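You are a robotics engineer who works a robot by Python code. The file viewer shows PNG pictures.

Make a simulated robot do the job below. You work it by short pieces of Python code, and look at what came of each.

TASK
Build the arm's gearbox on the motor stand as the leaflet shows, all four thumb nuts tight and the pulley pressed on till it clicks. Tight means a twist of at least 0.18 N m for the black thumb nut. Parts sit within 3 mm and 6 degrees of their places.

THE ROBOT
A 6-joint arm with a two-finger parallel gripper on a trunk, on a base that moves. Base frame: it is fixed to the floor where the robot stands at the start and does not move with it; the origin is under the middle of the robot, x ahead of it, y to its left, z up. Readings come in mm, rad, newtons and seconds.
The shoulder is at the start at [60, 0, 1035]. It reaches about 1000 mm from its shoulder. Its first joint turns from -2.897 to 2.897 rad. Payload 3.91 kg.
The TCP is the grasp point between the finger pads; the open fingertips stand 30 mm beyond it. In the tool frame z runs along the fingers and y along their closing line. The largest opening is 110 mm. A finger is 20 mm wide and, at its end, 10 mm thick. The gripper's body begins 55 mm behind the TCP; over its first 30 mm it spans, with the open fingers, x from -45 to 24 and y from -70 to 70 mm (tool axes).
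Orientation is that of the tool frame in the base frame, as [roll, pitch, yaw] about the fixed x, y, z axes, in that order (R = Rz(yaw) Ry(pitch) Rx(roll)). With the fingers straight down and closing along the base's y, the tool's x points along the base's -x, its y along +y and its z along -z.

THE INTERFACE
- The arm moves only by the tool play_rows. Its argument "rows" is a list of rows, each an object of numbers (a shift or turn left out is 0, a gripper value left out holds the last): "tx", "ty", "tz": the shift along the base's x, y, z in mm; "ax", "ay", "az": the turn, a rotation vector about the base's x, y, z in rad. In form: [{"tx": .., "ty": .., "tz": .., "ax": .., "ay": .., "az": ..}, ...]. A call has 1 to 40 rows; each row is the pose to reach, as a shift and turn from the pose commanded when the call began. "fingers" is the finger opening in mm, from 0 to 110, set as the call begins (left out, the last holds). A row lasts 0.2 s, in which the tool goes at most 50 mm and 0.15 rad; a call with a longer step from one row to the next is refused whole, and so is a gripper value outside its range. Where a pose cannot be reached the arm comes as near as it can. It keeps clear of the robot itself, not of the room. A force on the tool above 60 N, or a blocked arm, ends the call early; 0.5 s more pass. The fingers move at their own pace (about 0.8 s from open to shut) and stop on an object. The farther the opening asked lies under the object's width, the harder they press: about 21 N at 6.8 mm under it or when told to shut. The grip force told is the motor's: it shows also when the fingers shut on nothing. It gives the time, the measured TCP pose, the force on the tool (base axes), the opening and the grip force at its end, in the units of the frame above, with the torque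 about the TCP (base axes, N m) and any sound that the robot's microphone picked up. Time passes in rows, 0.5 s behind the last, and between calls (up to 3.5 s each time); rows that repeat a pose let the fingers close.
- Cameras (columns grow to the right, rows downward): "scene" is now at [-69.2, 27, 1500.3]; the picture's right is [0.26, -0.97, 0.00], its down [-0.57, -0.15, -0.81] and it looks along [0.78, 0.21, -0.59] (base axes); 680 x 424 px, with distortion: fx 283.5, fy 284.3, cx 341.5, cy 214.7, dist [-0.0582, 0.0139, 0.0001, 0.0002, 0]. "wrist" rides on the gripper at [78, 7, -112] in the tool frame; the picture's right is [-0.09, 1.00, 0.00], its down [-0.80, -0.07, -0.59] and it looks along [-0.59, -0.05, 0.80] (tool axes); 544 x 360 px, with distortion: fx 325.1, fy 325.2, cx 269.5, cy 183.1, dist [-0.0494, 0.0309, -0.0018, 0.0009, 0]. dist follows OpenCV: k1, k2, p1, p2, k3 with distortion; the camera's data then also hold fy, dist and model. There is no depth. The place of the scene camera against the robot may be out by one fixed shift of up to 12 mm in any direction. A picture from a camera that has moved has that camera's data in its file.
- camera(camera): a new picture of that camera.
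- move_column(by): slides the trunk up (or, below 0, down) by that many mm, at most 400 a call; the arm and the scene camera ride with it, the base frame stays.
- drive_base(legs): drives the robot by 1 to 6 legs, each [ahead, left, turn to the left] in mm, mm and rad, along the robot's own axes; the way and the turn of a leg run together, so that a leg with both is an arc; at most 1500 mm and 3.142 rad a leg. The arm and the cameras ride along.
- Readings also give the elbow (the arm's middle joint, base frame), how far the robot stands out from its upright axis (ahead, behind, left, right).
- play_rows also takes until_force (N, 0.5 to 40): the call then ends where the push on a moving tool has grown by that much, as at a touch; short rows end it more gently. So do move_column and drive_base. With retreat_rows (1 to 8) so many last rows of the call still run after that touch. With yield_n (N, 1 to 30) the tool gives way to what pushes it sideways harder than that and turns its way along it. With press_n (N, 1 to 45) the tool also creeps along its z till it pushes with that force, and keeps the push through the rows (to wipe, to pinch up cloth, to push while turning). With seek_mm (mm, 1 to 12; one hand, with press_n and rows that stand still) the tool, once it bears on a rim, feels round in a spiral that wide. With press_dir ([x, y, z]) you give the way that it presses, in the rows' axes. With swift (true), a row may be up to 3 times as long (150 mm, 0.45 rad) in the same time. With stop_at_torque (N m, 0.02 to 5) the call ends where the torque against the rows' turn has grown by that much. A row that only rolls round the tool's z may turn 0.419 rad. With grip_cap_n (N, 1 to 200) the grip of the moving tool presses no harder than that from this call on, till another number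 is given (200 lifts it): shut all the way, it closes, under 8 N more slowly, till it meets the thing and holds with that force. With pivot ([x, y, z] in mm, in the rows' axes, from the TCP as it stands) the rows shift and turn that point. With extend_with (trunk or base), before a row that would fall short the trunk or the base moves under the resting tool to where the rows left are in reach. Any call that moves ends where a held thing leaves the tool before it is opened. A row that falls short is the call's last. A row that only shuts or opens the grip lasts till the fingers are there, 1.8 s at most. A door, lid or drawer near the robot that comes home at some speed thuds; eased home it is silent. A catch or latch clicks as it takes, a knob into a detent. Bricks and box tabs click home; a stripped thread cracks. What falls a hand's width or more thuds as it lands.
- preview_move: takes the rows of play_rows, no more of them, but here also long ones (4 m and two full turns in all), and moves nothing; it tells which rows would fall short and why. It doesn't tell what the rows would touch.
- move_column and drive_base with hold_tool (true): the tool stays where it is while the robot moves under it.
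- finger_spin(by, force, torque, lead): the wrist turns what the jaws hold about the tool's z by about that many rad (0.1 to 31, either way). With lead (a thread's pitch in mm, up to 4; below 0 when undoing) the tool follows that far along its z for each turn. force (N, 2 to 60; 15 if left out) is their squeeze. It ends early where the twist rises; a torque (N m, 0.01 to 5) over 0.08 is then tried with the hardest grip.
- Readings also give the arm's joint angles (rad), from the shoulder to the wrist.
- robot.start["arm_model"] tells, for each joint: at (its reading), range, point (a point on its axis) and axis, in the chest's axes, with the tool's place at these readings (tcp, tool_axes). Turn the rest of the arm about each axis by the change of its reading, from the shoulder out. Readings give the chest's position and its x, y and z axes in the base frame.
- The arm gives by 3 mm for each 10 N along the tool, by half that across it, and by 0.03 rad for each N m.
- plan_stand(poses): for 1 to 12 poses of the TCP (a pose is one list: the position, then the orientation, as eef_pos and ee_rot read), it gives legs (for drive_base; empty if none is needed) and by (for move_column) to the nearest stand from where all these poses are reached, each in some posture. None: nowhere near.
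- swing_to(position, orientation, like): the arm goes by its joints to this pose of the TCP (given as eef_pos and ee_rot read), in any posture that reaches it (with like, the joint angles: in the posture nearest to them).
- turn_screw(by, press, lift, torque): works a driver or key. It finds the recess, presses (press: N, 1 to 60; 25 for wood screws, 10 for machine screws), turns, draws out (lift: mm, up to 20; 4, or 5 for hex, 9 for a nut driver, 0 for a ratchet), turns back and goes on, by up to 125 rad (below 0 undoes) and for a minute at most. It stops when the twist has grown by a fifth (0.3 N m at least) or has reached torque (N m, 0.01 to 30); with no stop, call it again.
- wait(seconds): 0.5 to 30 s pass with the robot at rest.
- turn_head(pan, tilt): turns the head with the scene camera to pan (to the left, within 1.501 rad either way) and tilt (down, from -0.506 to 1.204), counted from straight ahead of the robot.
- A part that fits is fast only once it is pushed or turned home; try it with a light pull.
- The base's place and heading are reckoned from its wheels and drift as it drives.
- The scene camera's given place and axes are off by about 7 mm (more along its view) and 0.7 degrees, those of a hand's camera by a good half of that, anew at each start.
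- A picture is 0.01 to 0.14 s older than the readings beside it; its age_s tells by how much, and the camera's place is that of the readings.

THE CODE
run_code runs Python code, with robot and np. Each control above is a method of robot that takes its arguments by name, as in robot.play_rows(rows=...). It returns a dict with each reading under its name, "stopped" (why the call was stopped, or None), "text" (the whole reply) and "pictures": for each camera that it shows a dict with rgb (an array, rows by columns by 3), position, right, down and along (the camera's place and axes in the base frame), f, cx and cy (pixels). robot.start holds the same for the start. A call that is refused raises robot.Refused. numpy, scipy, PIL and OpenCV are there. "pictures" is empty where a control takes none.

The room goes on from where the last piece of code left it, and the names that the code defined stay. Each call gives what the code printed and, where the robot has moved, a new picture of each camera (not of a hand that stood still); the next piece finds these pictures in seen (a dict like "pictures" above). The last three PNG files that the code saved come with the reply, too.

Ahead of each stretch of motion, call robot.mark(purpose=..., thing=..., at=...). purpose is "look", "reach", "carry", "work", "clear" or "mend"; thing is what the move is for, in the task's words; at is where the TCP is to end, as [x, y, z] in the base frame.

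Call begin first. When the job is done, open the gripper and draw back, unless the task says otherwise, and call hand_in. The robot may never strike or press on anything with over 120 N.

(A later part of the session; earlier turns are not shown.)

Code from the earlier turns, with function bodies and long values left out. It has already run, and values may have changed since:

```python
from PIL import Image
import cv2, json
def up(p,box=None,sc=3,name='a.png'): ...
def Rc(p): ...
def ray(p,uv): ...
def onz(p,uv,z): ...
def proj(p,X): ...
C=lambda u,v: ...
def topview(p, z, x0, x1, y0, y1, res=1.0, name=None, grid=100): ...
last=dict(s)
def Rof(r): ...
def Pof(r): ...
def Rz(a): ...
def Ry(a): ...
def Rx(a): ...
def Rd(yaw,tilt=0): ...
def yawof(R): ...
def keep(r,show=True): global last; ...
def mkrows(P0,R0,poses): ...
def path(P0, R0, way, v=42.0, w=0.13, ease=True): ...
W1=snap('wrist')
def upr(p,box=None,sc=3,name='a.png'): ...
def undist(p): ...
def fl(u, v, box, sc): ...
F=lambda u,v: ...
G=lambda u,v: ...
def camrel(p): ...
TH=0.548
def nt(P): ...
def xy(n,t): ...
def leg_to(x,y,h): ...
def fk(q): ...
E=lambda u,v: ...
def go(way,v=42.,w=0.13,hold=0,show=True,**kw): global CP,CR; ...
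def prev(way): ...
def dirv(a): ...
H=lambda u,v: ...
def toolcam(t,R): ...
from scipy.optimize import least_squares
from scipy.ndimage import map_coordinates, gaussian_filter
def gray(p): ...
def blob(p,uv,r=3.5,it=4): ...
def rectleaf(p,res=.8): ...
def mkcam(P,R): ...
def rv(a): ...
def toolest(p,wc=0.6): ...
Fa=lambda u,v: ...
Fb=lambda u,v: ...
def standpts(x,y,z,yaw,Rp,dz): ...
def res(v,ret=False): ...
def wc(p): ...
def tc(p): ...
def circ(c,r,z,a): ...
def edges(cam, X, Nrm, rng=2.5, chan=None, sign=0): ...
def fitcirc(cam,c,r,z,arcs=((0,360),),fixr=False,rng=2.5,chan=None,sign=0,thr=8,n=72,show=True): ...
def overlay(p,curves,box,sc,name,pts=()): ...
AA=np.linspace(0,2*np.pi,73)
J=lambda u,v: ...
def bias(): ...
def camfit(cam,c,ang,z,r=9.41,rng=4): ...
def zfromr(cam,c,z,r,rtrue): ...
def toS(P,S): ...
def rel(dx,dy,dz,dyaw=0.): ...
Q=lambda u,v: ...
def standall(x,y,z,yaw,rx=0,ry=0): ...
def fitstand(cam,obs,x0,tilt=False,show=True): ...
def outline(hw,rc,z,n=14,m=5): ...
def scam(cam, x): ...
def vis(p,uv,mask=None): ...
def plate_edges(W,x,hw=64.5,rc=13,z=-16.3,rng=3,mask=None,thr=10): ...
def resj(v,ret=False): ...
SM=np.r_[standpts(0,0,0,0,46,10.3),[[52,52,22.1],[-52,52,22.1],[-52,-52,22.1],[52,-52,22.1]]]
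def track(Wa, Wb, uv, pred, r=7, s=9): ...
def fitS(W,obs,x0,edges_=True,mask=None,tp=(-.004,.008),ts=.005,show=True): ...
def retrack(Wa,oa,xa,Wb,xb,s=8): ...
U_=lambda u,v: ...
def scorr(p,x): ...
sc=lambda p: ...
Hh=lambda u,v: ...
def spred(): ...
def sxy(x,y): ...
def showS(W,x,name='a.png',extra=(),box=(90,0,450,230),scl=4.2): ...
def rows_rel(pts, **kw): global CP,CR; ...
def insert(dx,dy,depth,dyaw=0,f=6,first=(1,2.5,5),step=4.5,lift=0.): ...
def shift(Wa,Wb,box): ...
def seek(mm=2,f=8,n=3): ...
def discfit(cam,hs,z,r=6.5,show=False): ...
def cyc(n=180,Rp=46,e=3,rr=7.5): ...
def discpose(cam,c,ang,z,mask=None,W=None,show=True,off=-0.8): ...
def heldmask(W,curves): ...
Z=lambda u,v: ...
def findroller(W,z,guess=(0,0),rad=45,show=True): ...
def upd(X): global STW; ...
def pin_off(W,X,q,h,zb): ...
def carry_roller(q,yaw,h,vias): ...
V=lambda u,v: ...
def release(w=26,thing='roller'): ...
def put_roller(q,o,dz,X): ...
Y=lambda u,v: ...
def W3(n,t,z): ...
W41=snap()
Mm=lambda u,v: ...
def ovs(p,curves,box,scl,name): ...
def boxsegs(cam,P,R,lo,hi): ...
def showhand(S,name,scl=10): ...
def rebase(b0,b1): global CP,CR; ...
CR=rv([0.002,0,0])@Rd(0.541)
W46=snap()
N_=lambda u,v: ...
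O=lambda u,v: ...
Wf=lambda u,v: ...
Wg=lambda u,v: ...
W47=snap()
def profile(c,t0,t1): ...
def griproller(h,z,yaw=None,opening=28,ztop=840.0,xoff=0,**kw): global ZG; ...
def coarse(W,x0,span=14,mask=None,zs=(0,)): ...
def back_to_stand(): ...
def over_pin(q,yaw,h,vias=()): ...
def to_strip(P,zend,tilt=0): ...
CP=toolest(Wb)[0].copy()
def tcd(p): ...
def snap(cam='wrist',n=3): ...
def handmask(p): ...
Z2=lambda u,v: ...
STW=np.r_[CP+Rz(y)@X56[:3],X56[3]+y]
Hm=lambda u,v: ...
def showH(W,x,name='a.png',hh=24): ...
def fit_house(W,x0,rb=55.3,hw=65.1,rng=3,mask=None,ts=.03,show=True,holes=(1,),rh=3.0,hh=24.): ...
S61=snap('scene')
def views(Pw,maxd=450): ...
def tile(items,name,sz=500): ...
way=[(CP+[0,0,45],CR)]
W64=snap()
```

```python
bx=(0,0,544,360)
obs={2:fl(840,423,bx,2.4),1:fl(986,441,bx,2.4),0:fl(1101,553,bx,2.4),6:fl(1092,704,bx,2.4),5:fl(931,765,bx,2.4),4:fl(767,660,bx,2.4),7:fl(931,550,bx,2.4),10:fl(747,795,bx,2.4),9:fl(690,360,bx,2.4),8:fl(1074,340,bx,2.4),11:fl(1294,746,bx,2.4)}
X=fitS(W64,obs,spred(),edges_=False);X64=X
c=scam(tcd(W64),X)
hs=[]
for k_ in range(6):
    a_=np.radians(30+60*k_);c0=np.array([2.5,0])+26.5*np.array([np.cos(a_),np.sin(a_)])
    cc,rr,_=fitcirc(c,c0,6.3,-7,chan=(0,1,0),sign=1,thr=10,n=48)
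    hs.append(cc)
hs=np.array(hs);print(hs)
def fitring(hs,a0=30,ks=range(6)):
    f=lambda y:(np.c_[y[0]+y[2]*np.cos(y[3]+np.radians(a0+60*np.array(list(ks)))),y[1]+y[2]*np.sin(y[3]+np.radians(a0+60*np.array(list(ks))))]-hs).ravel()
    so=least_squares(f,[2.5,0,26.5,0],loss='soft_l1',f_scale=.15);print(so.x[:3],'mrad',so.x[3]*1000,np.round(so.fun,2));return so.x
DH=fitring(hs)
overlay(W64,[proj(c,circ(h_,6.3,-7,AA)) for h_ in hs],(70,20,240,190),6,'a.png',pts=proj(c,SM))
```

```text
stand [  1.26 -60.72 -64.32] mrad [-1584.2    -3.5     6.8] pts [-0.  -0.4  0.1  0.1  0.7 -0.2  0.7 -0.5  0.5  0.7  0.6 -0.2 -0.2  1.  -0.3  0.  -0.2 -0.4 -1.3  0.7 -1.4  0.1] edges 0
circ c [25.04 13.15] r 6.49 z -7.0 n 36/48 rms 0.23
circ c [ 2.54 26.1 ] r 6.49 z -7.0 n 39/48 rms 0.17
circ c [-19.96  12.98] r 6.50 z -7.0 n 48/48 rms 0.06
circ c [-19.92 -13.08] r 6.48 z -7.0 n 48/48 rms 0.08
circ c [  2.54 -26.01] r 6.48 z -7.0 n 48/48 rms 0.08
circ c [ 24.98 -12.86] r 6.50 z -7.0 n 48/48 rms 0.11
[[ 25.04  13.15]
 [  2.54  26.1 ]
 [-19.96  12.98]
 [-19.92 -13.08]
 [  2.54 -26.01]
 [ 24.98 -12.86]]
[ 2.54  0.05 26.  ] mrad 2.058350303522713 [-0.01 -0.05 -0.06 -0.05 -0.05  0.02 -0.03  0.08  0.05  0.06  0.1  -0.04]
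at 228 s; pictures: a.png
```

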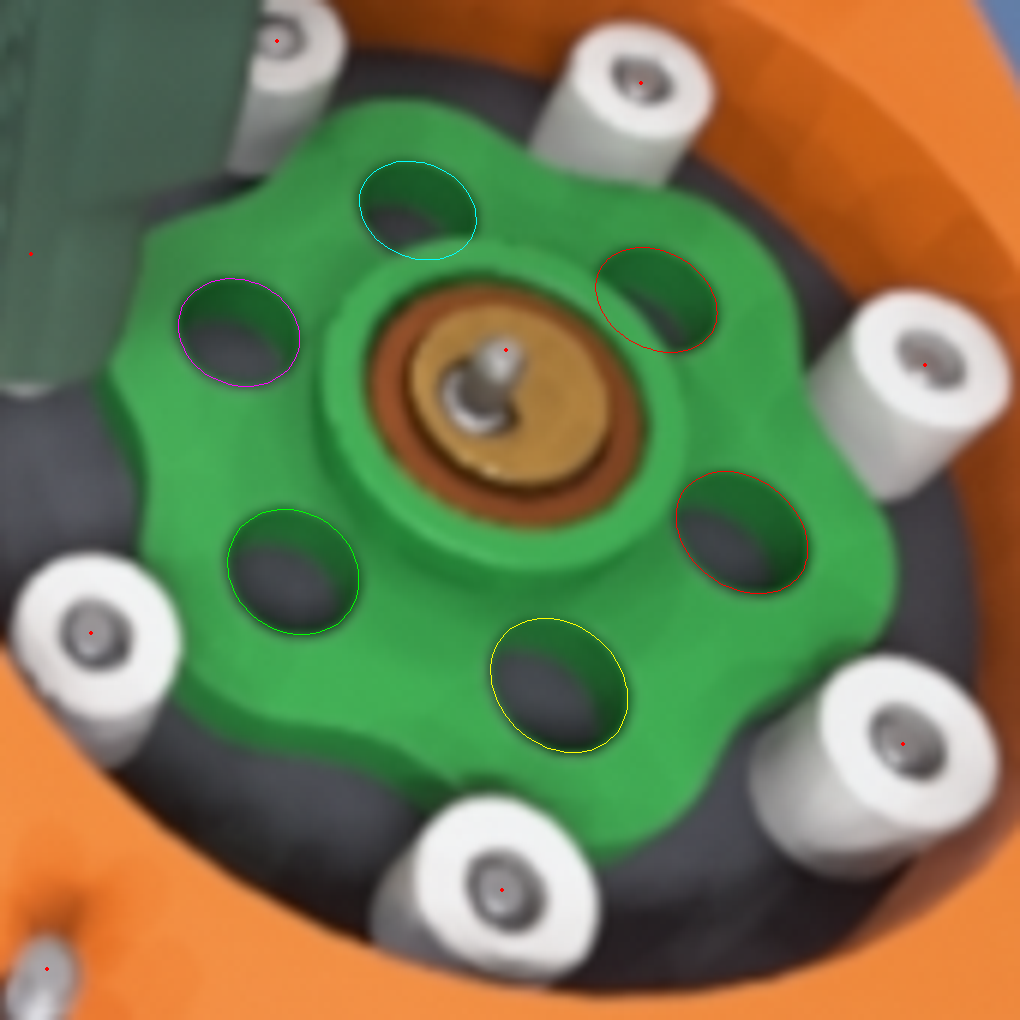

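```python
upd(X64)
robot.mark(purpose='reach',thing='output hub',at=W3(1055,287,880).tolist())
way=[(W3(716,-70,995),Rd(.56)),(W3(728,190,1010),Rd(.55)),(W3(805,296,1005),Rd(.55)),(W3(895,298,968),Rd(.55)),(W3(950,292,925),Rd(.55))]
go(way,fingers=56)
W65=snap();upr(W65,None,2.4,'a.png')
```

```text
stand now [747.75 168.32 898.18] -1.0134
pos [658.9 745.3 924.7] yaw 0.545 z [   -3.    -1. -1000.] F [-0.3, 0.4, 0.8] T [-0.02, -0.01, 0.01] w 56.0 g 0.1 stop None
   > joints allow a turn about the tool's z of: [2.967, -2.967]
   meas-cmd [ 0.14  1.13 -0.3 ] [-1.  3. -5.]
at 232 s; pictures: scene, wrist, a.png
```

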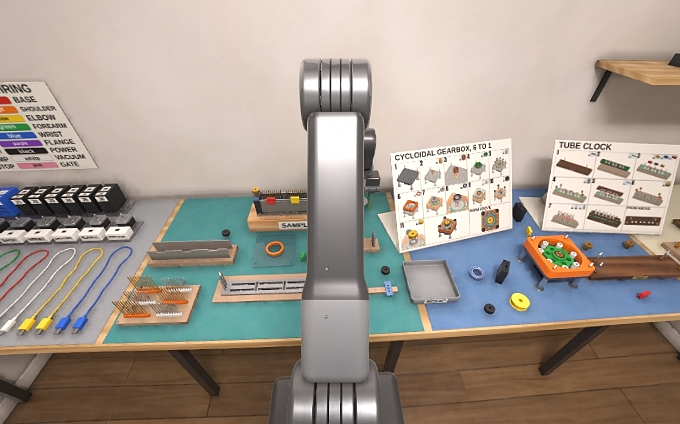

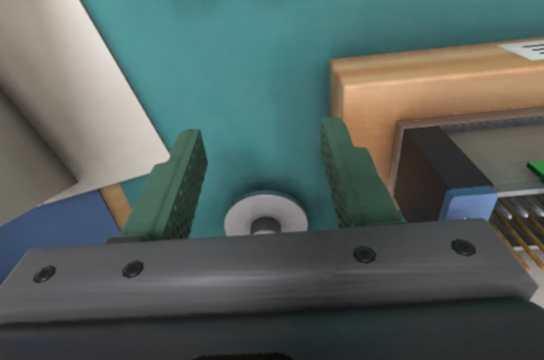

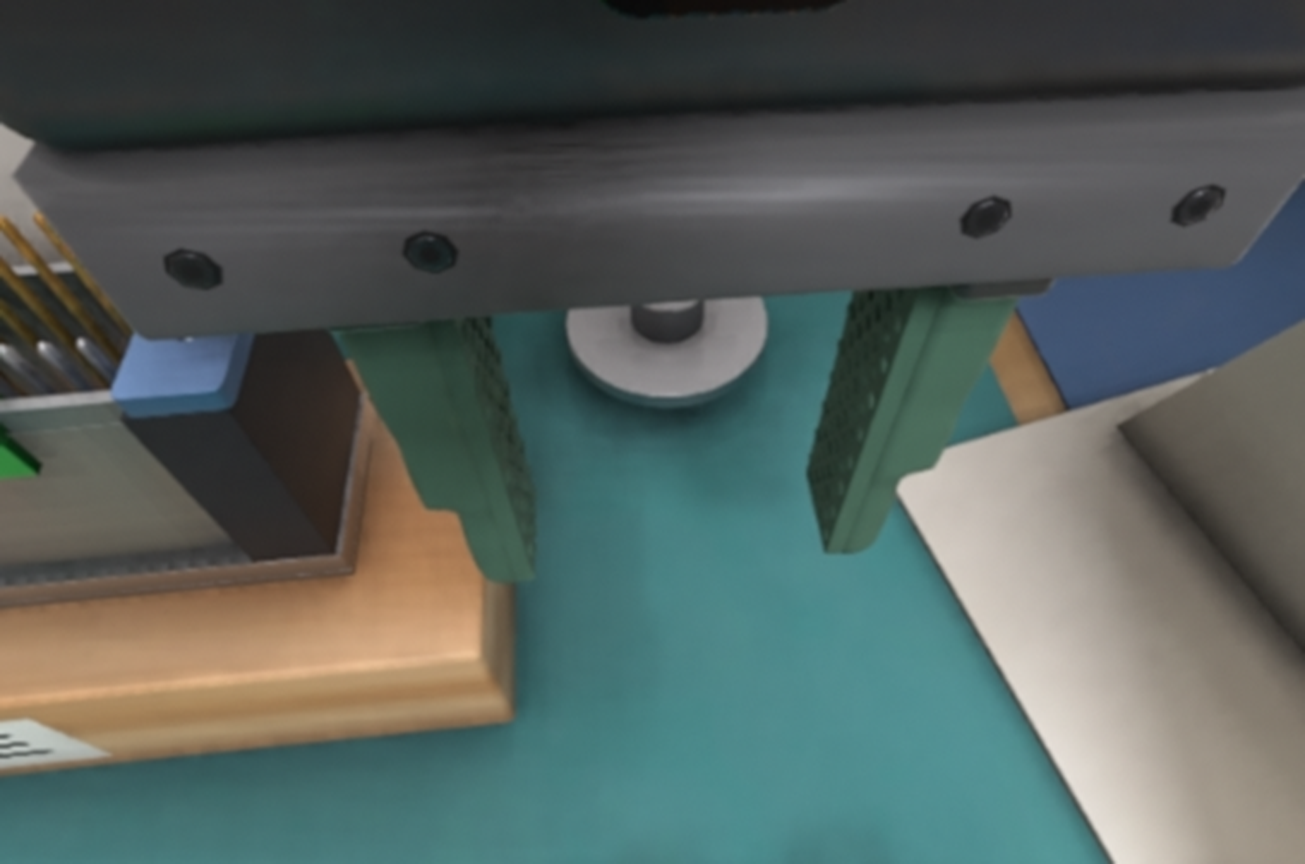

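```python
ims=[robot.camera(camera='wrist')['pictures']['wrist']['rgb'].astype(float) for i in range(16)]
AV=np.mean(ims,0);print(np.std(ims,0)[170:200,230:300].mean())
def enh(AV,box,lo,hi,scl,name,flip=True):
    a_=AV[box[1]:box[3],box[0]:box[2]]
    a_=cv2.resize(a_,None,fx=scl,fy=scl,interpolation=cv2.INTER_CUBIC)
    a_=np.clip((a_-lo)/(np.array(hi)-lo)*255,0,255).astype(np.uint8)
    Image.fromarray(a_[::-1,::-1] if flip else a_).save(name)
enh(AV,(215,170,317,235),np.array([20,45,45]),np.array([90,125,125]),12,'a.png')
print(AV[180:200,268].round())
```

```text
2.762820409886647
[[ 43.  73.  75.]
 [ 40.  69.  70.]
 [ 37.  64.  66.]
 [ 36.  61.  63.]
 [ 35.  59.  60.]
 [ 33.  56.  57.]
 [ 31.  52.  54.]
 [ 29.  49.  51.]
 [ 29.  48.  50.]
 [ 33.  54.  56.]
 [ 46.  68.  70.]
 [ 55.  77.  80.]
 [ 55.  77.  80.]
 [ 60.  78.  80.]
 [ 96. 107. 109.]
 [143. 145. 148.]
 [152. 150. 152.]
 [147. 145. 146.]
 [145. 142. 144.]
 [143. 141. 142.]]
at 232 s; pictures: a.png
```

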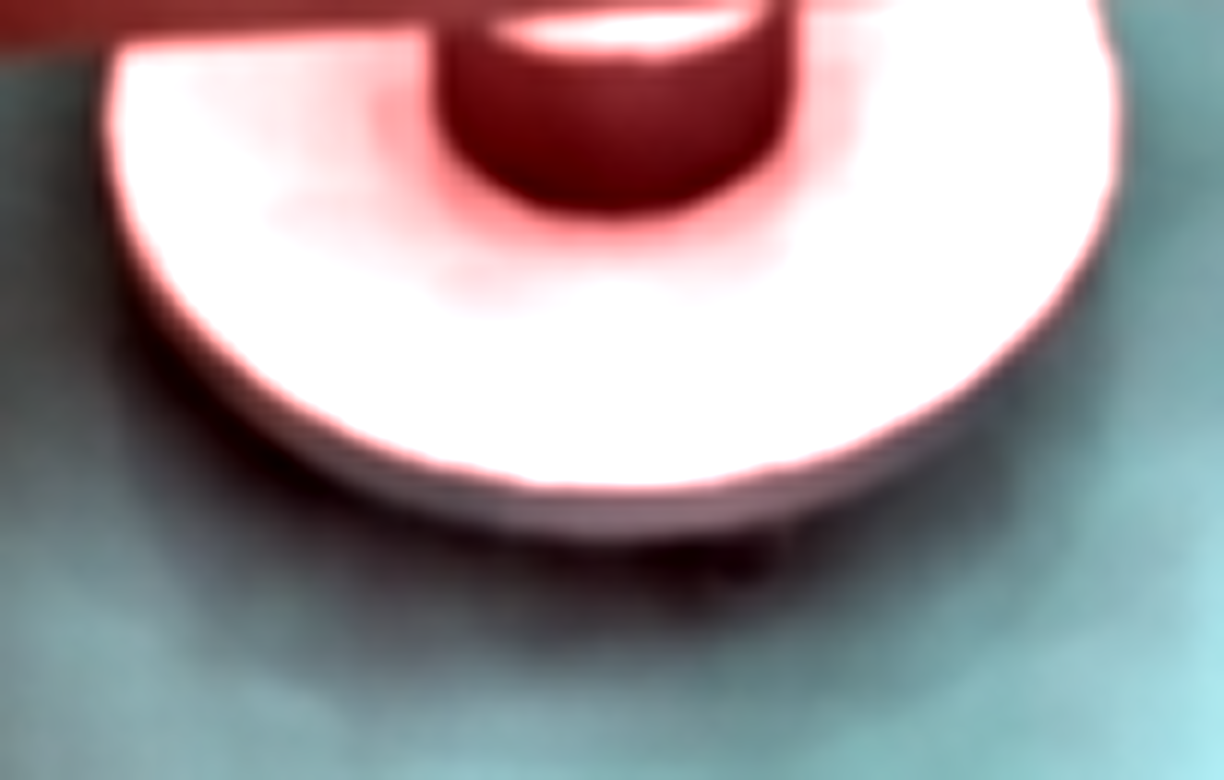

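```python
ims+=[robot.camera(camera='wrist')['pictures']['wrist']['rgb'].astype(float) for i in range(48)]
AV=np.mean(ims,0);W65['avg']=AV
cw=wc(W65)
ch,rh_,_=fitcirc(cw,xy(1055,287),34,845,arcs=((130,300),),chan=(1,0,0),sign=-1,rng=4)
print(nt(ch))
for Wk in (W46,W47): 
    cc,rr,_=fitcirc(wc(Wk),xy(1055,287),34,845,chan=(1,0,0),sign=-1,rng=4);print(nt(cc))
def hp(AV,box,scl,name,lo=35,hi=75,ch=(0,.5,.5)):
    g=AV@np.array(ch);a_=g[box[1]:box[3],box[0]:box[2]]
    a_=cv2.resize(a_,None,fx=scl,fy=scl,interpolation=cv2.INTER_CUBIC)
    o=np.clip((a_-lo)/(hi-lo)*255,0,255).astype(np.uint8)
    Image.fromarray(o[::-1,::-1]).save(name)
hp(AV,(220,175,312,215),14,'a.png',40,90)
gx=np.gradient(AV@np.array([0,.5,.5]),axis=1)
hp(np.dstack([gx]*3),(220,175,312,215),14,'b.png',-4,4)
tile([(W47,(25,92),30),(W46,(126,76),40),(S61,(358,202),16)],'c.png')
```

```text
circ c [753.4  792.98] r 33.70 z 845.0 n 34/34 rms 0.08
[1056.2   284.36]
circ c [753.62 792.47] r 33.89 z 845.0 n 72/72 rms 0.11
[1056.13  283.8 ]
circ c [755.01 794.11] r 33.86 z 845.0 n 41/72 rms 0.08
[1058.17  284.48]
at 232 s; pictures: a.png, b.png, c.png
```

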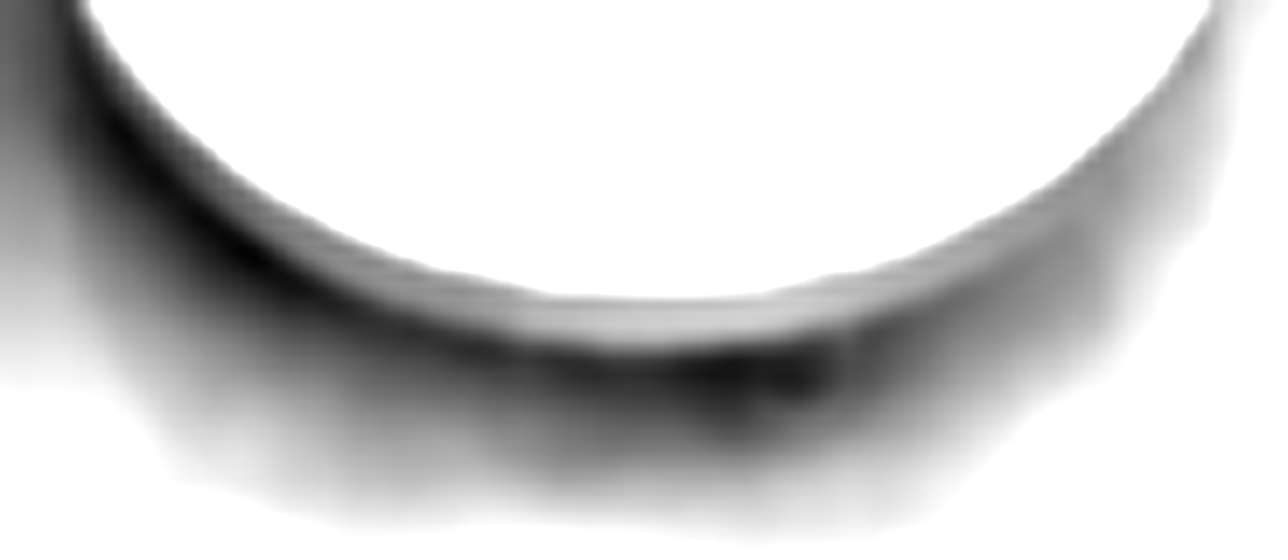

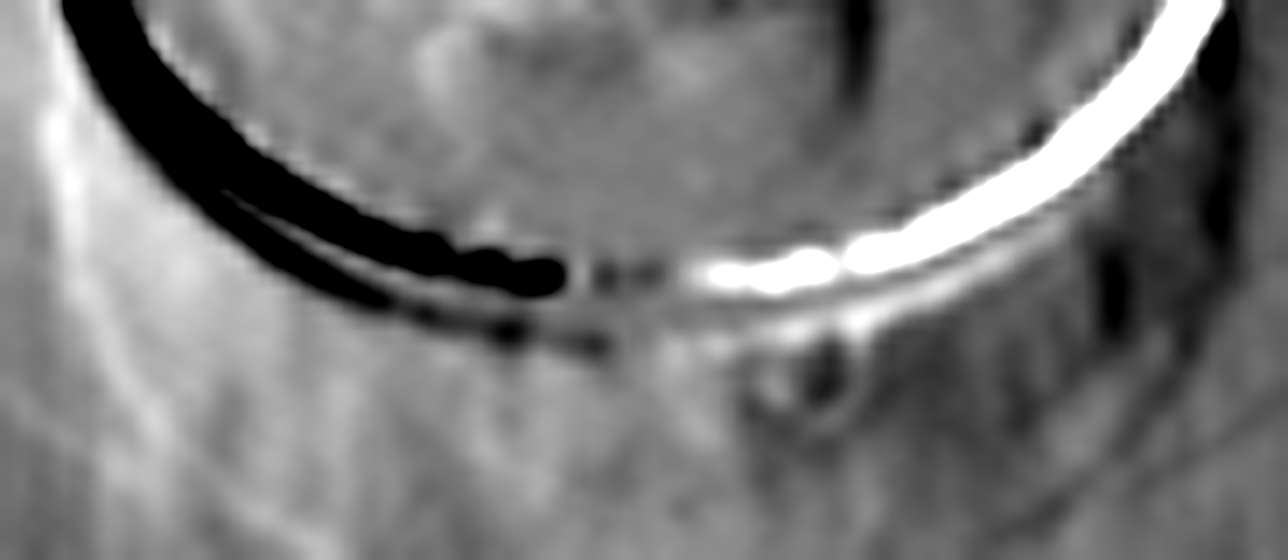

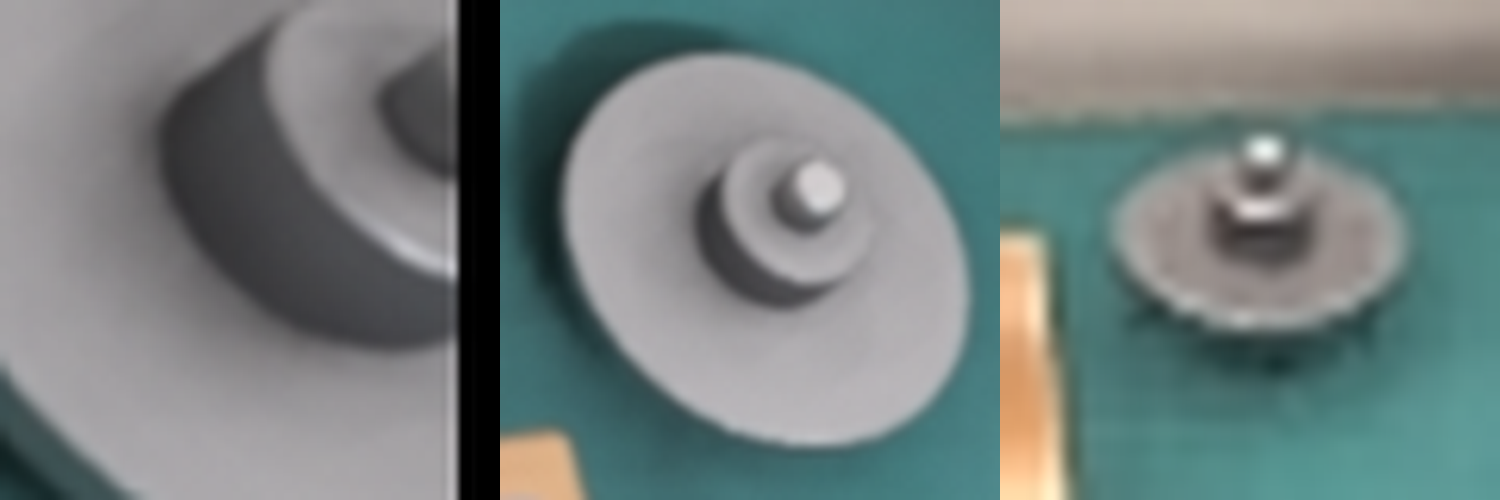

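```python
from scipy.optimize import minimize_scalar
def pin_ang(cam,ch,uv,R=26.,zs=np.arange(815,845,.05)):
    o=np.array(cam['position']);v_=ray(cam,uv);t_=(zs-o[2])/v_[2];Q_=o+np.outer(t_,v_);d=np.hypot(*(Q_[:,:2]-ch).T)
    i=np.abs(d-R).argmin();return np.arctan2(*(Q_[i,:2]-ch)[::-1]),zs[i],d[i]
a0,z0,_=pin_ang(cw,ch,fl(797,365,(220,175,312,215),14));print(a0,np.degrees(a0-TH),z0)
def pincurves(cam,ch,a0,rp=3.,z0=823,z1=839):
    cs=[]
    for k_ in range(6):
        p=ch+26*np.array([np.cos(a0+k_*np.pi/3),np.sin(a0+k_*np.pi/3)]);d=p-cam['position'][:2];d/=np.linalg.norm(d);n_=np.array([-d[1],d[0]])
        aa=np.linspace(0,np.pi,9);B_=np.array([np.r_[p+rp*(np.cos(q)*n_-np.sin(q)*d),z0] for q in aa])
        cs.append(proj(cam,np.r_[[B_[0]+[0,0,z1-z0]],B_,[B_[-1]+[0,0,z1-z0]]]))
    return cs
g=AV@np.array([0,.5,.5]);hpf=g-gaussian_filter(g,1.6)
o=np.clip(128+hpf*30,0,255).astype(np.uint8)
overlay({'rgb':np.dstack([o]*3)},pincurves(cw,ch,a0)+[proj(cw,circ(ch,34,839,AA))],(220,175,312,215),14,'a.png')
overlay({'rgb':np.dstack([o]*3)},[],(220,175,312,215),14,'b.png')
c47=wc(W47);cc,rr,_=fitcirc(c47,xy(1055,287),34,845,chan=(1,0,0),sign=-1,rng=4)
o=np.clip((W47['rgb'].astype(float)-10)*2.6,0,255).astype(np.uint8)
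overlay({'rgb':o},pincurves(c47,cc,a0),(0,40,90,135),10,'c.png')
```

```text
-2.3412851173311906 -165.5438430330381 825.8999999999901
circ c [755.01 794.11] r 33.86 z 845.0 n 41/72 rms 0.08
at 232 s; pictures: a.png, b.png, c.png
```

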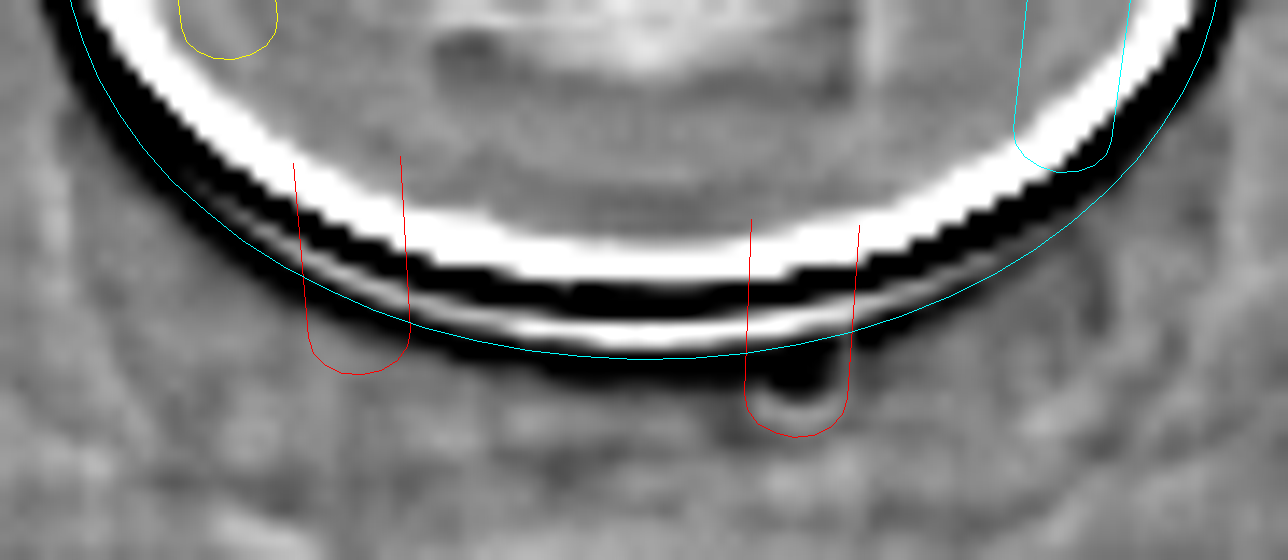

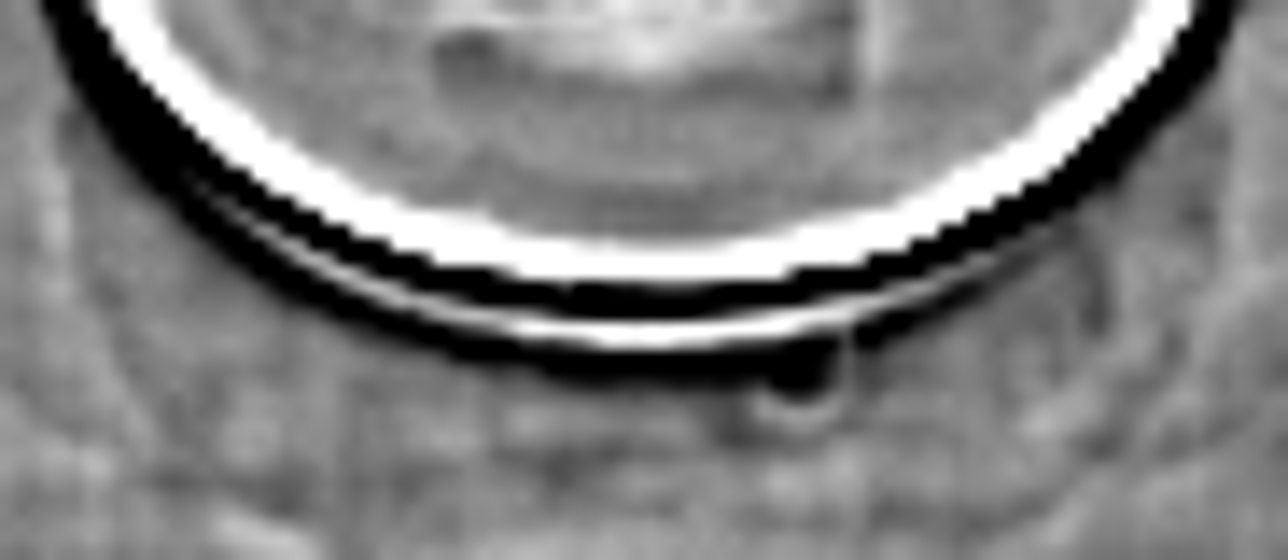

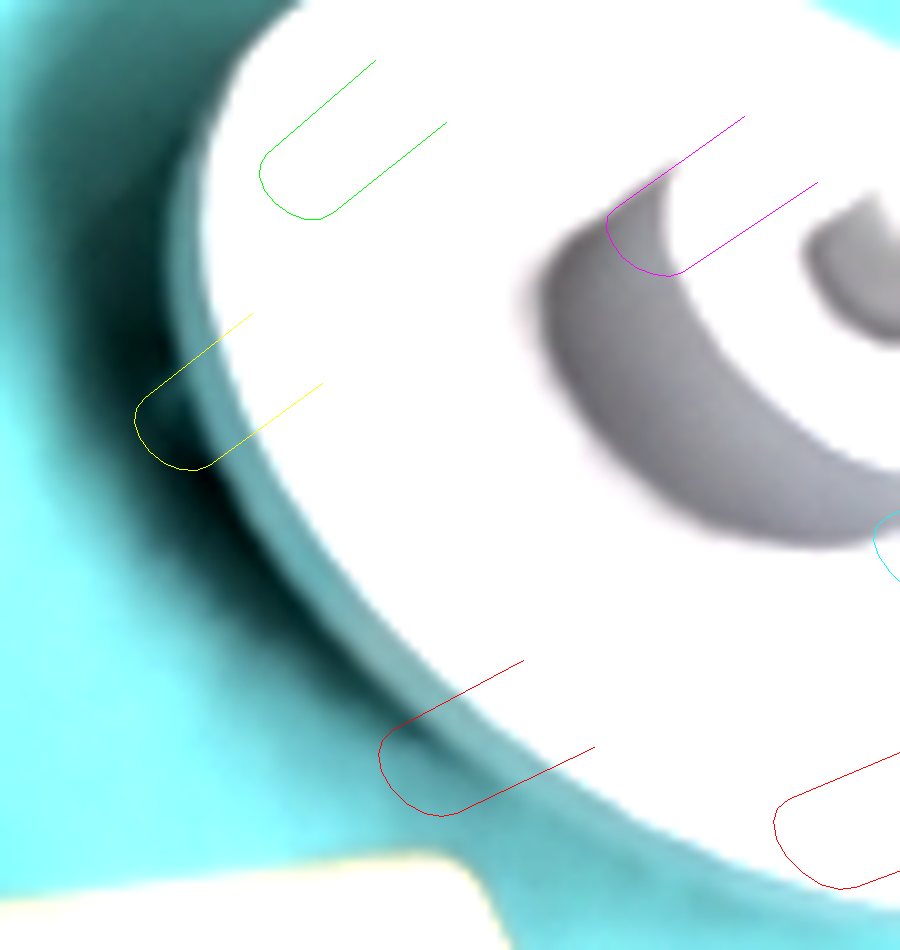

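```python
HUBA=a0; HUBc=ch.copy(); 
Ph=W3(1057,284.4,908)
go([(W3(1020,286,921),Rd(.55)),(Ph,Rd(.55))],fingers=46)
W66=snap();upr(W66,(170,20,370,240),5,'a.png')
```

```text
pos [754.1 792.1 907.2] yaw 0.543 z [   -6.    -2. -1000.] F [-0.4, -0.2, 0.0] T [0.02, 0.0, -0.04] w 46.0 g 0.0 stop None
   > joints allow a turn about the tool's z of: [2.967, -2.967]
   meas-cmd [ 0.05 -1.33 -0.8 ] [-2.  6. -7.]
at 233 s; pictures: scene, wrist, a.png
```

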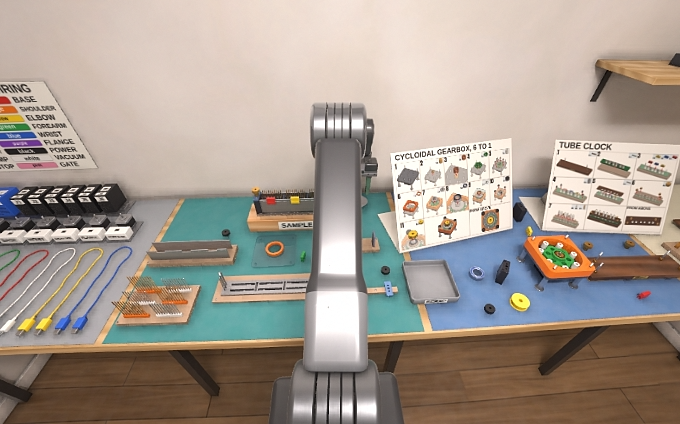

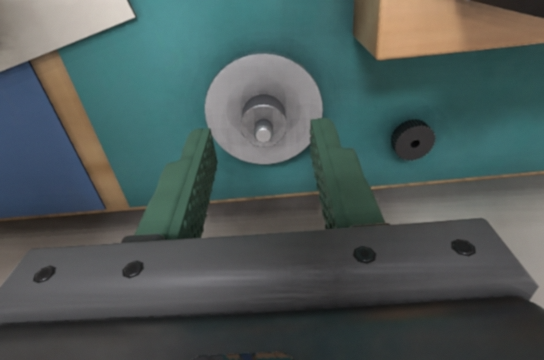

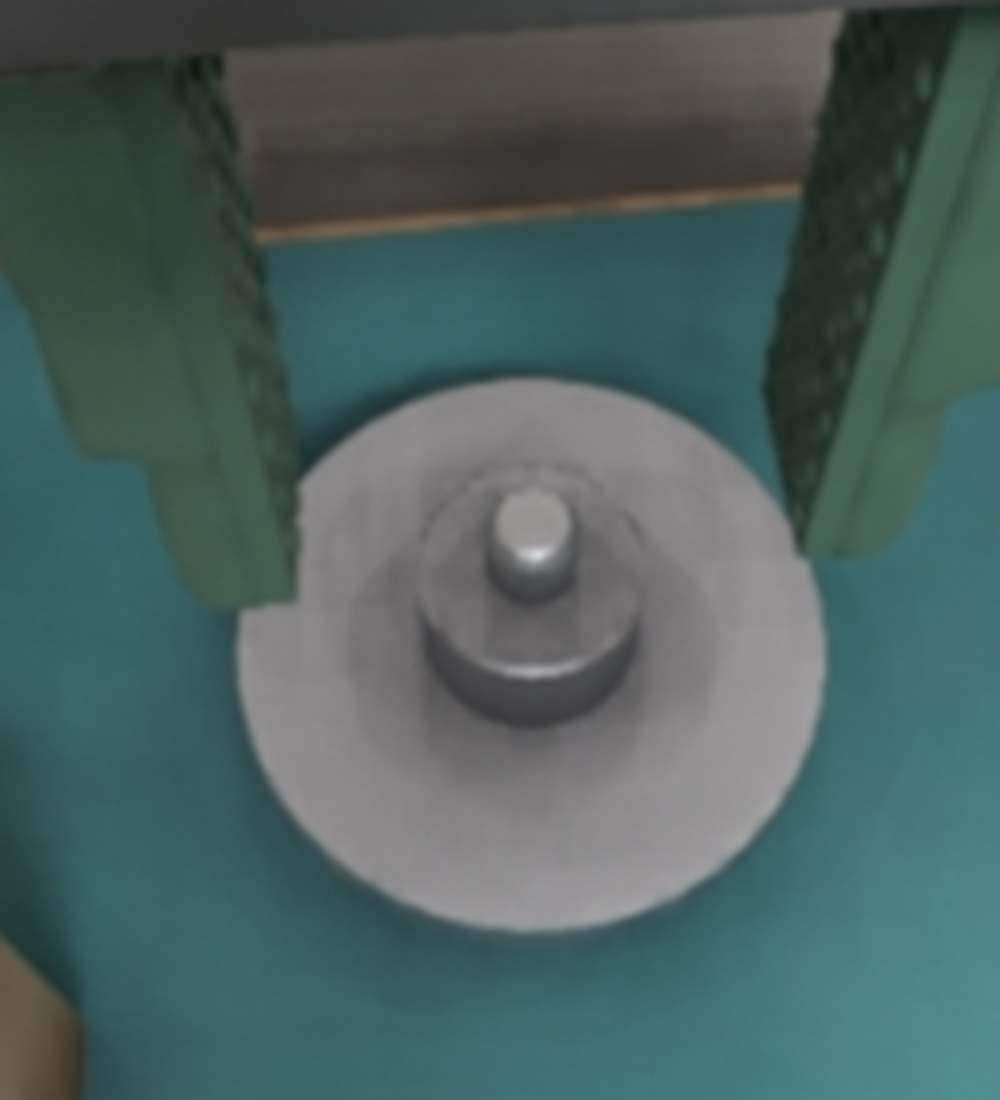

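```python
k=tcd(W66)
arcs=((-45,40),(100,290))
for z_ in(-62,-64,-66):
    cc,rr,_=fitcirc(k,(0,0),34,z_,arcs=arcs,chan=(1,0,0),sign=-1,rng=5)
c66=wc(W66)
for z_ in(842,844,846):
    print(z_,[ (np.round(nt(q[0]),1),round(q[1],2)) for q in [fitcirc(c66,HUBc,34,z_,arcs=((-10,70),(130,320)),chan=(1,0,0),sign=-1,rng=5,show=False),fitcirc(cw,HUBc,34,z_,arcs=((130,300),),chan=(1,0,0),sign=-1,rng=5,show=False),fitcirc(c47,HUBc,34,z_,chan=(1,0,0),sign=-1,rng=5,show=False)]])
bx=(170,20,370,240)
zf=-64
cc,rr,_=fitcirc(k,(0,0),34,zf,arcs=arcs,chan=(1,0,0),sign=-1,rng=5)
print('boss foot near',onz(k,fl(532,725,bx,5),zf)-np.r_[cc,0])
for z_ in range(-52,-44,1): print(z_,onz(k,np.array([fl(532,676,bx,5),fl(418,590,bx,5),fl(645,580,bx,5)]),z_)[:,:2].ravel()-np.tile(cc,3))
for z_ in range(-39,-30,1): print(z_,onz(k,np.array([fl(532,520,bx,5),fl(488,540,bx,5),fl(578,536,bx,5)]),z_)[:,:2].ravel()-np.tile(cc,3))
for z_ in (833,835,837):
    q=onz(c66,(414,144),z_);cn,rn,_=fitcirc(c66,q,12.5,z_,arcs=((-60,120),),rng=4);print(nt(q),nt(cn))
upr(W66,(380,105,450,175),12,'b.png')
```

```text
circ c [0.41 0.59] r 33.46 z -62.0 n 55/55 rms 0.13
circ c [1.31 0.48] r 33.85 z -64.0 n 55/55 rms 0.13
circ c [2.22 0.36] r 34.24 z -66.0 n 55/55 rms 0.13
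842 [(array([1057.4,  283.9]), np.float64(34.1)), (array([1059.1,  284. ]), np.float64(34.23)), (array([1059.1,  281.9]), np.float64(34.34))]
844 [(array([1056.5,  284. ]), np.float64(33.71)), (array([1057.2,  284.3]), np.float64(33.88)), (array([1058.5,  283.6]), np.float64(34.02))]
846 [(array([1055.6,  284.1]), np.float64(33.32)), (array([1055.2,  284.5]), np.float64(33.53)), (array([1057.9,  285.3]), np.float64(33.7))]
circ c [1.31 0.48] r 33.85 z -64.0 n 55/55 rms 0.13
boss foot near [-11.82   0.97 -64.  ]
-52 [-11.11   1.05  -0.16  12.42  -1.21 -12.33]
-51 [-11.53   1.11  -0.65  12.4   -1.69 -12.19]
-50 [-11.95   1.16  -1.13  12.39  -2.17 -12.05]
-49 [-12.37   1.22  -1.62  12.37  -2.65 -11.92]
-48 [-12.79   1.27  -2.1   12.35  -3.13 -11.78]
-47 [-13.2    1.33  -2.59  12.34  -3.61 -11.64]
-46 [-13.62   1.38  -3.08  12.32  -4.09 -11.51]
-45 [-14.04   1.44  -3.56  12.31  -4.57 -11.37]
-39 [ 0.32  0.08 -1.55  4.77 -1.93 -4.42]
-38 [-0.21  0.14 -2.07  4.81 -2.45 -4.32]
-37 [-0.74  0.21 -2.59  4.84 -2.97 -4.23]
-36 [-1.27  0.28 -3.11  4.88 -3.48 -4.13]
-35 [-1.81  0.34 -3.63  4.91 -4.   -4.03]
-34 [-2.34  0.41 -4.15  4.95 -4.51 -3.94]
-33 [-2.87  0.47 -4.67  4.98 -5.03 -3.84]
-32 [-3.4   0.54 -5.19  5.01 -5.55 -3.75]
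-31 [-3.93  0.6  -5.7   5.05 -6.06 -3.65]
circ c [733.68 892.26] r 12.69 z 833.0 n 35/36 rms 0.30
[1091.5   379.25] [1091.1   379.38]
circ c [733.12 890.84] r 12.55 z 835.0 n 35/36 rms 0.29
[1090.28  378.33] [1089.88  378.45]
circ c [732.57 889.42] r 12.42 z 837.0 n 35/36 rms 0.29
[1089.06  377.4 ] [1088.66  377.53]
at 233 s; pictures: b.png
```

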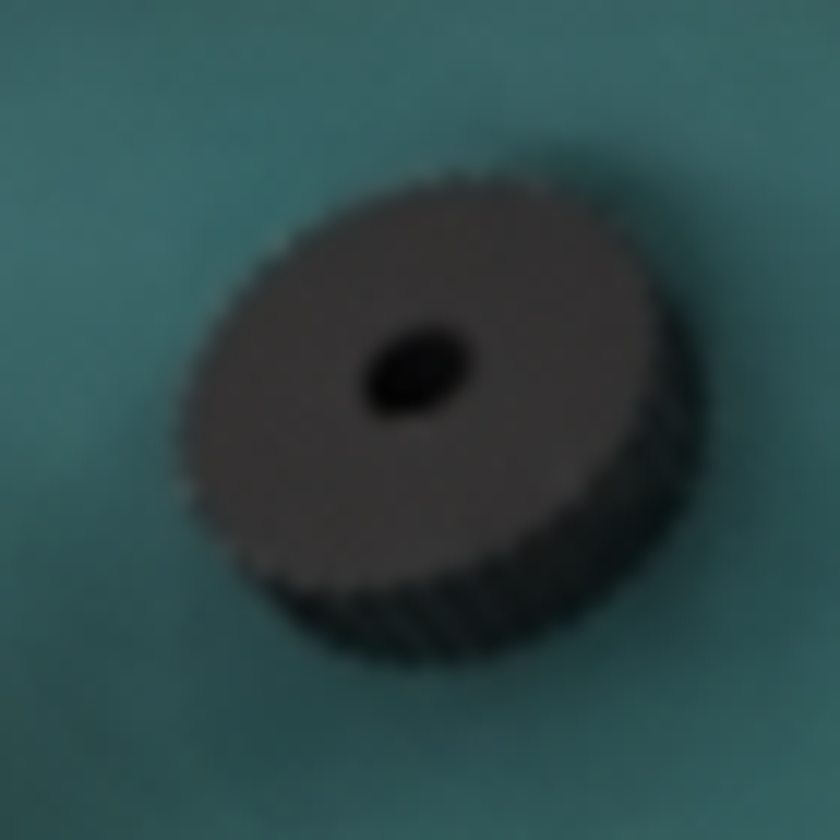

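```python
NUT4=xy(1090,378.4)
go([rel(1.1,-0.1,-31)],v=16,fingers=36)
W67=snap();k=tcd(W67)
cc,rr,_=fitcirc(k,(0,0),34,-33.7,arcs=((100,260),),chan=(1,0,0),sign=-1,rng=5);print(zfromr(k,cc,-33.7,rr,33.93))
upr(W67,(170,40,370,260),4,'a.png')
```

```text
pos [756.2 793.6 878.4] yaw 0.543 z [   -6.    -2. -1000.] F [-0.2, 0.4, 0.7] T [-0.03, -0.01, 0.0] w 35.9 g 0.0 stop None
   > joints allow a turn about the tool's z of: [2.967, -2.967]
   meas-cmd [ 1.16 -0.32  1.4 ] [-2.  6. -7.]
circ c [-0.79  0.25] r 33.37 z -33.7 n 32/32 rms 0.09
(array([0.5 , 0.08]), np.float64(-36.12547351335469))
at 234 s; pictures: scene, wrist, a.png
```

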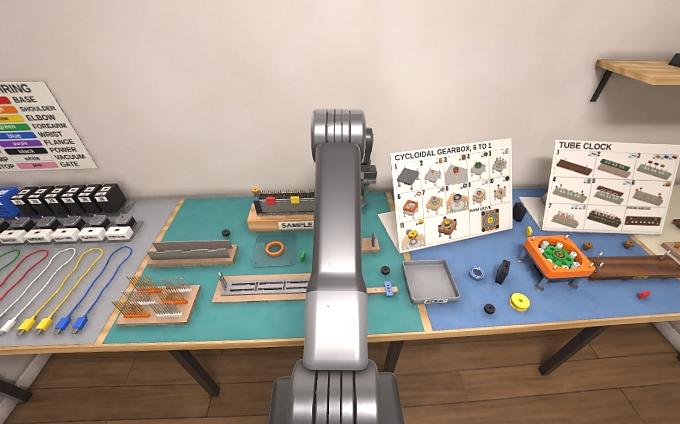

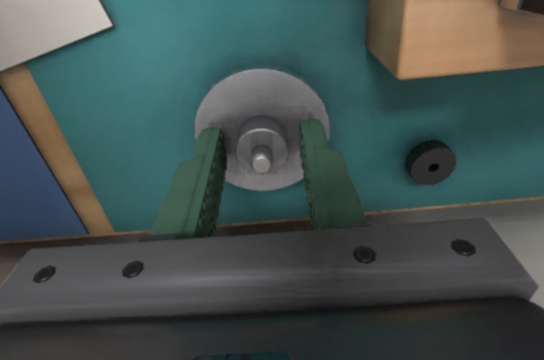

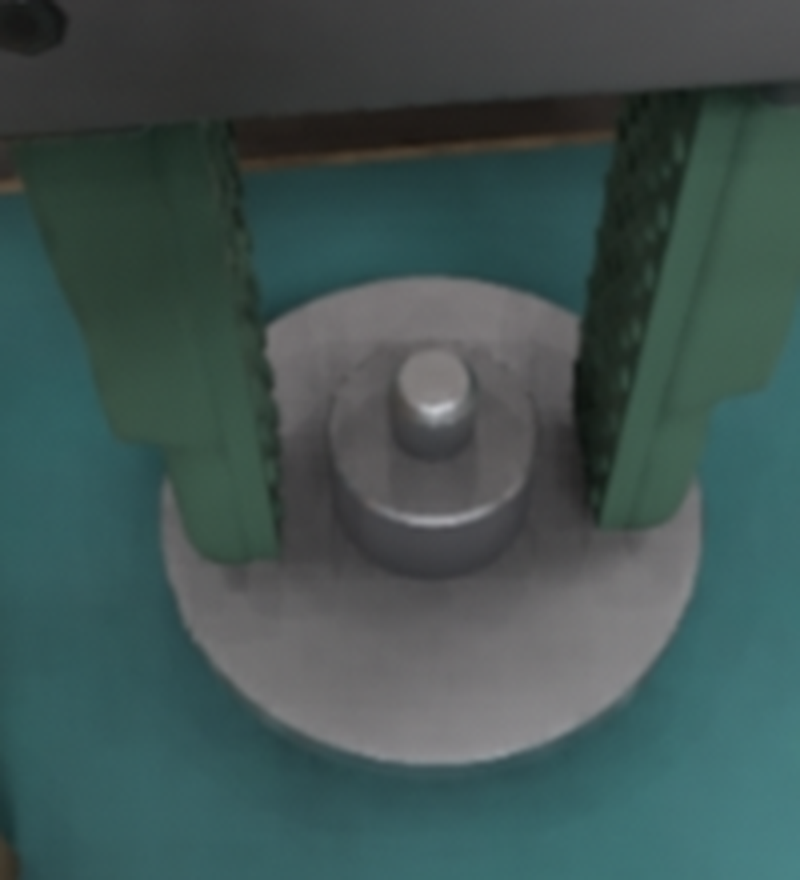

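```python
go([rel(0,0,0)],fingers=0)
W68=snap();k=tcd(W68)
def hubfit(W,c0=(0,0),z0=-35.5):
    k=tcd(W);cc,rr,_=fitcirc(k,c0,34,z0,arcs=((80,280),(-18,18)),chan=(1,0,0),sign=-1,rng=4);o=zfromr(k,cc,z0,rr,33.93);print(o);return o
hubfit(W68)
k=tcd(W67);cc,rr,_=fitcirc(k,(0,0),34,-35.5,arcs=((100,260),(-25,25)),chan=(1,0,0),sign=-1,rng=4);print(zfromr(k,cc,-35.5,rr,33.93))
upr(W68,(170,40,370,260),4,'a.png')
```

```text
pos [755.6 793.9 878.2] yaw 0.544 z [    2.     1. -1000.] F [-0.4, 0.6, 0.1] T [-0.01, 0.0, -0.02] w 23.9 g 21.1 stop None
   > mean force: [0.2, -0.1, -0.1]
   > joints allow a turn about the tool's z of: [2.967, -2.967]
   meas-cmd [ 0.56 -0.02  1.2 ] [ 1. -2. -6.]
circ c [0.65 0.14] r 33.96 z -35.5 n 48/48 rms 0.06
(array([0.57, 0.15]), np.float64(-35.360897997969104))
circ c [0.43 0.09] r 33.98 z -35.5 n 42/42 rms 0.11
(array([0.32, 0.11]), np.float64(-35.30240414627478))
at 235 s; pictures: scene, wrist, a.png
```

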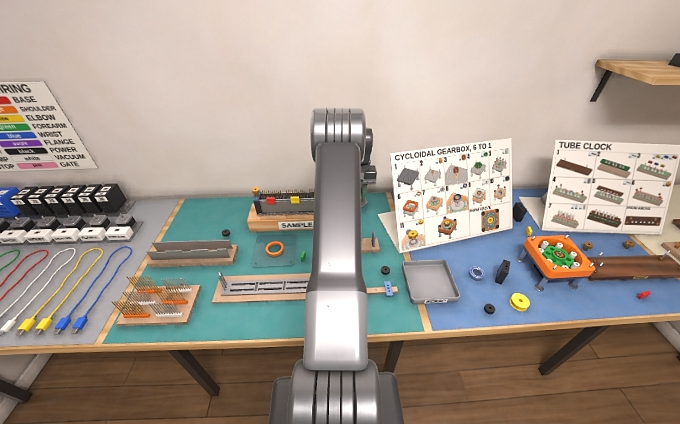

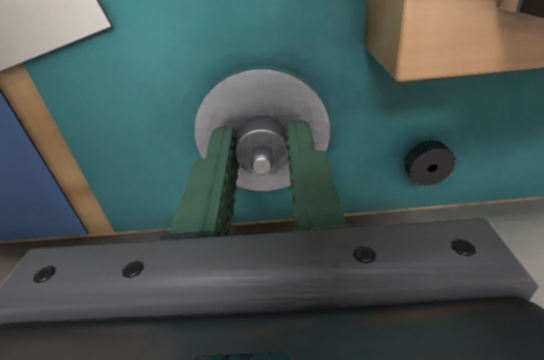

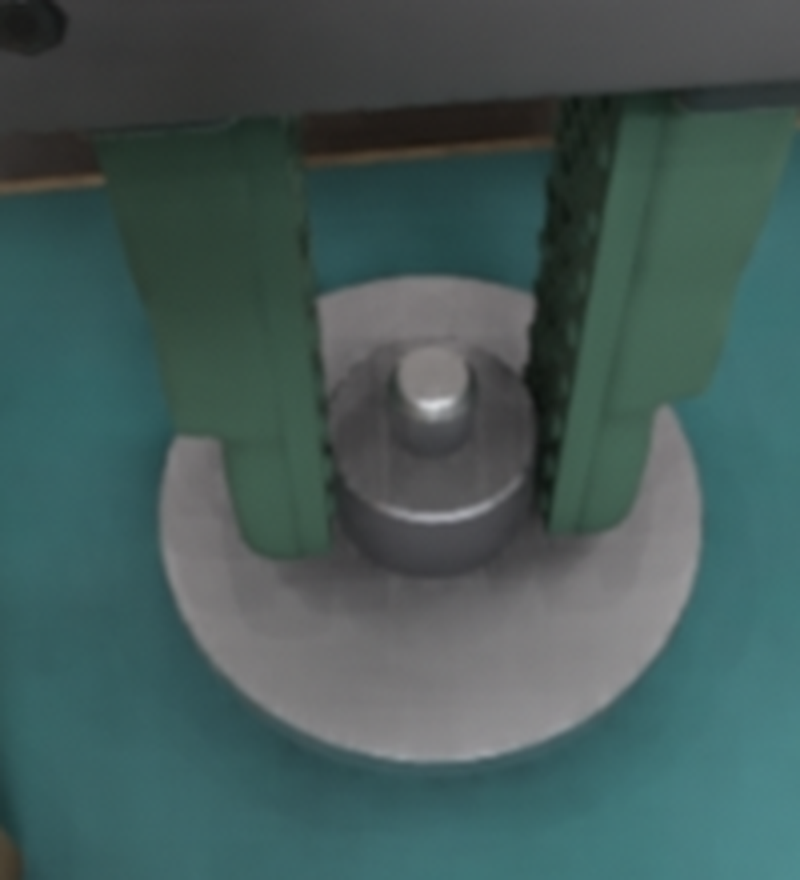

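```python
HP=(HUBA-0.545)%(np.pi/3);HC=np.array([.55,.15]);
yw=STW[3]+np.radians(90)+DH[3]-HP
Pt=np.r_[STW[:2]-(Rz(yw)@np.r_[HC,0])[:2],955.]
print(HP,yw,Pt)
robot.mark(purpose='carry',thing='output hub',at=(Pt-[0,0,14]).tolist())
way=[(W3(1054,286,925),Rd(.55)),(W3(985,294,985),Rd(.55)),(W3(810,296,1015),Rd(.52)),(W3(725,180,1015),Rd(.45)),(W3(718,-130,1008),Rd(.33)),(Pt+[0,0,38],Rd(yw)),(Pt,Rd(yw))]
ps=path(CP,CR,way);print(len(ps),[(tuple(np.round(nt(p))),round(p[2])) for p,_ in ps[-8:]])
go(way)
W69=snap();upr(W69,None,2.4,'a.png')
```

```text
0.25530753625860236 0.3059835802174211 [747.06 168.2  955.  ]
26 [((np.float64(710.0), np.float64(-41.0)), 1011), ((np.float64(714.0), np.float64(-80.0)), 1010), ((np.float64(718.0), np.float64(-118.0)), 1009), ((np.float64(719.0), np.float64(-159.0)), 1007), ((np.float64(722.0), np.float64(-207.0)), 1003), ((np.float64(725.0), np.float64(-241.0)), 997), ((np.float64(725.0), np.float64(-246.0)), 978), ((np.float64(725.0), np.float64(-246.0)), 955)]
pos [746.1 169.5 954.9] yaw 0.300 z [   -2.    -3. -1000.] F [0.2, 0.5, -0.3] T [-0.01, 0.03, 0.0] w 23.9 g 20.6 stop None
   > joints allow a turn about the tool's z of: [3.665, -2.269]
   meas-cmd [-0.96  1.3  -0.1 ] [-3.  2. -6.]
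at 241 s; pictures: scene, wrist, a.png
```

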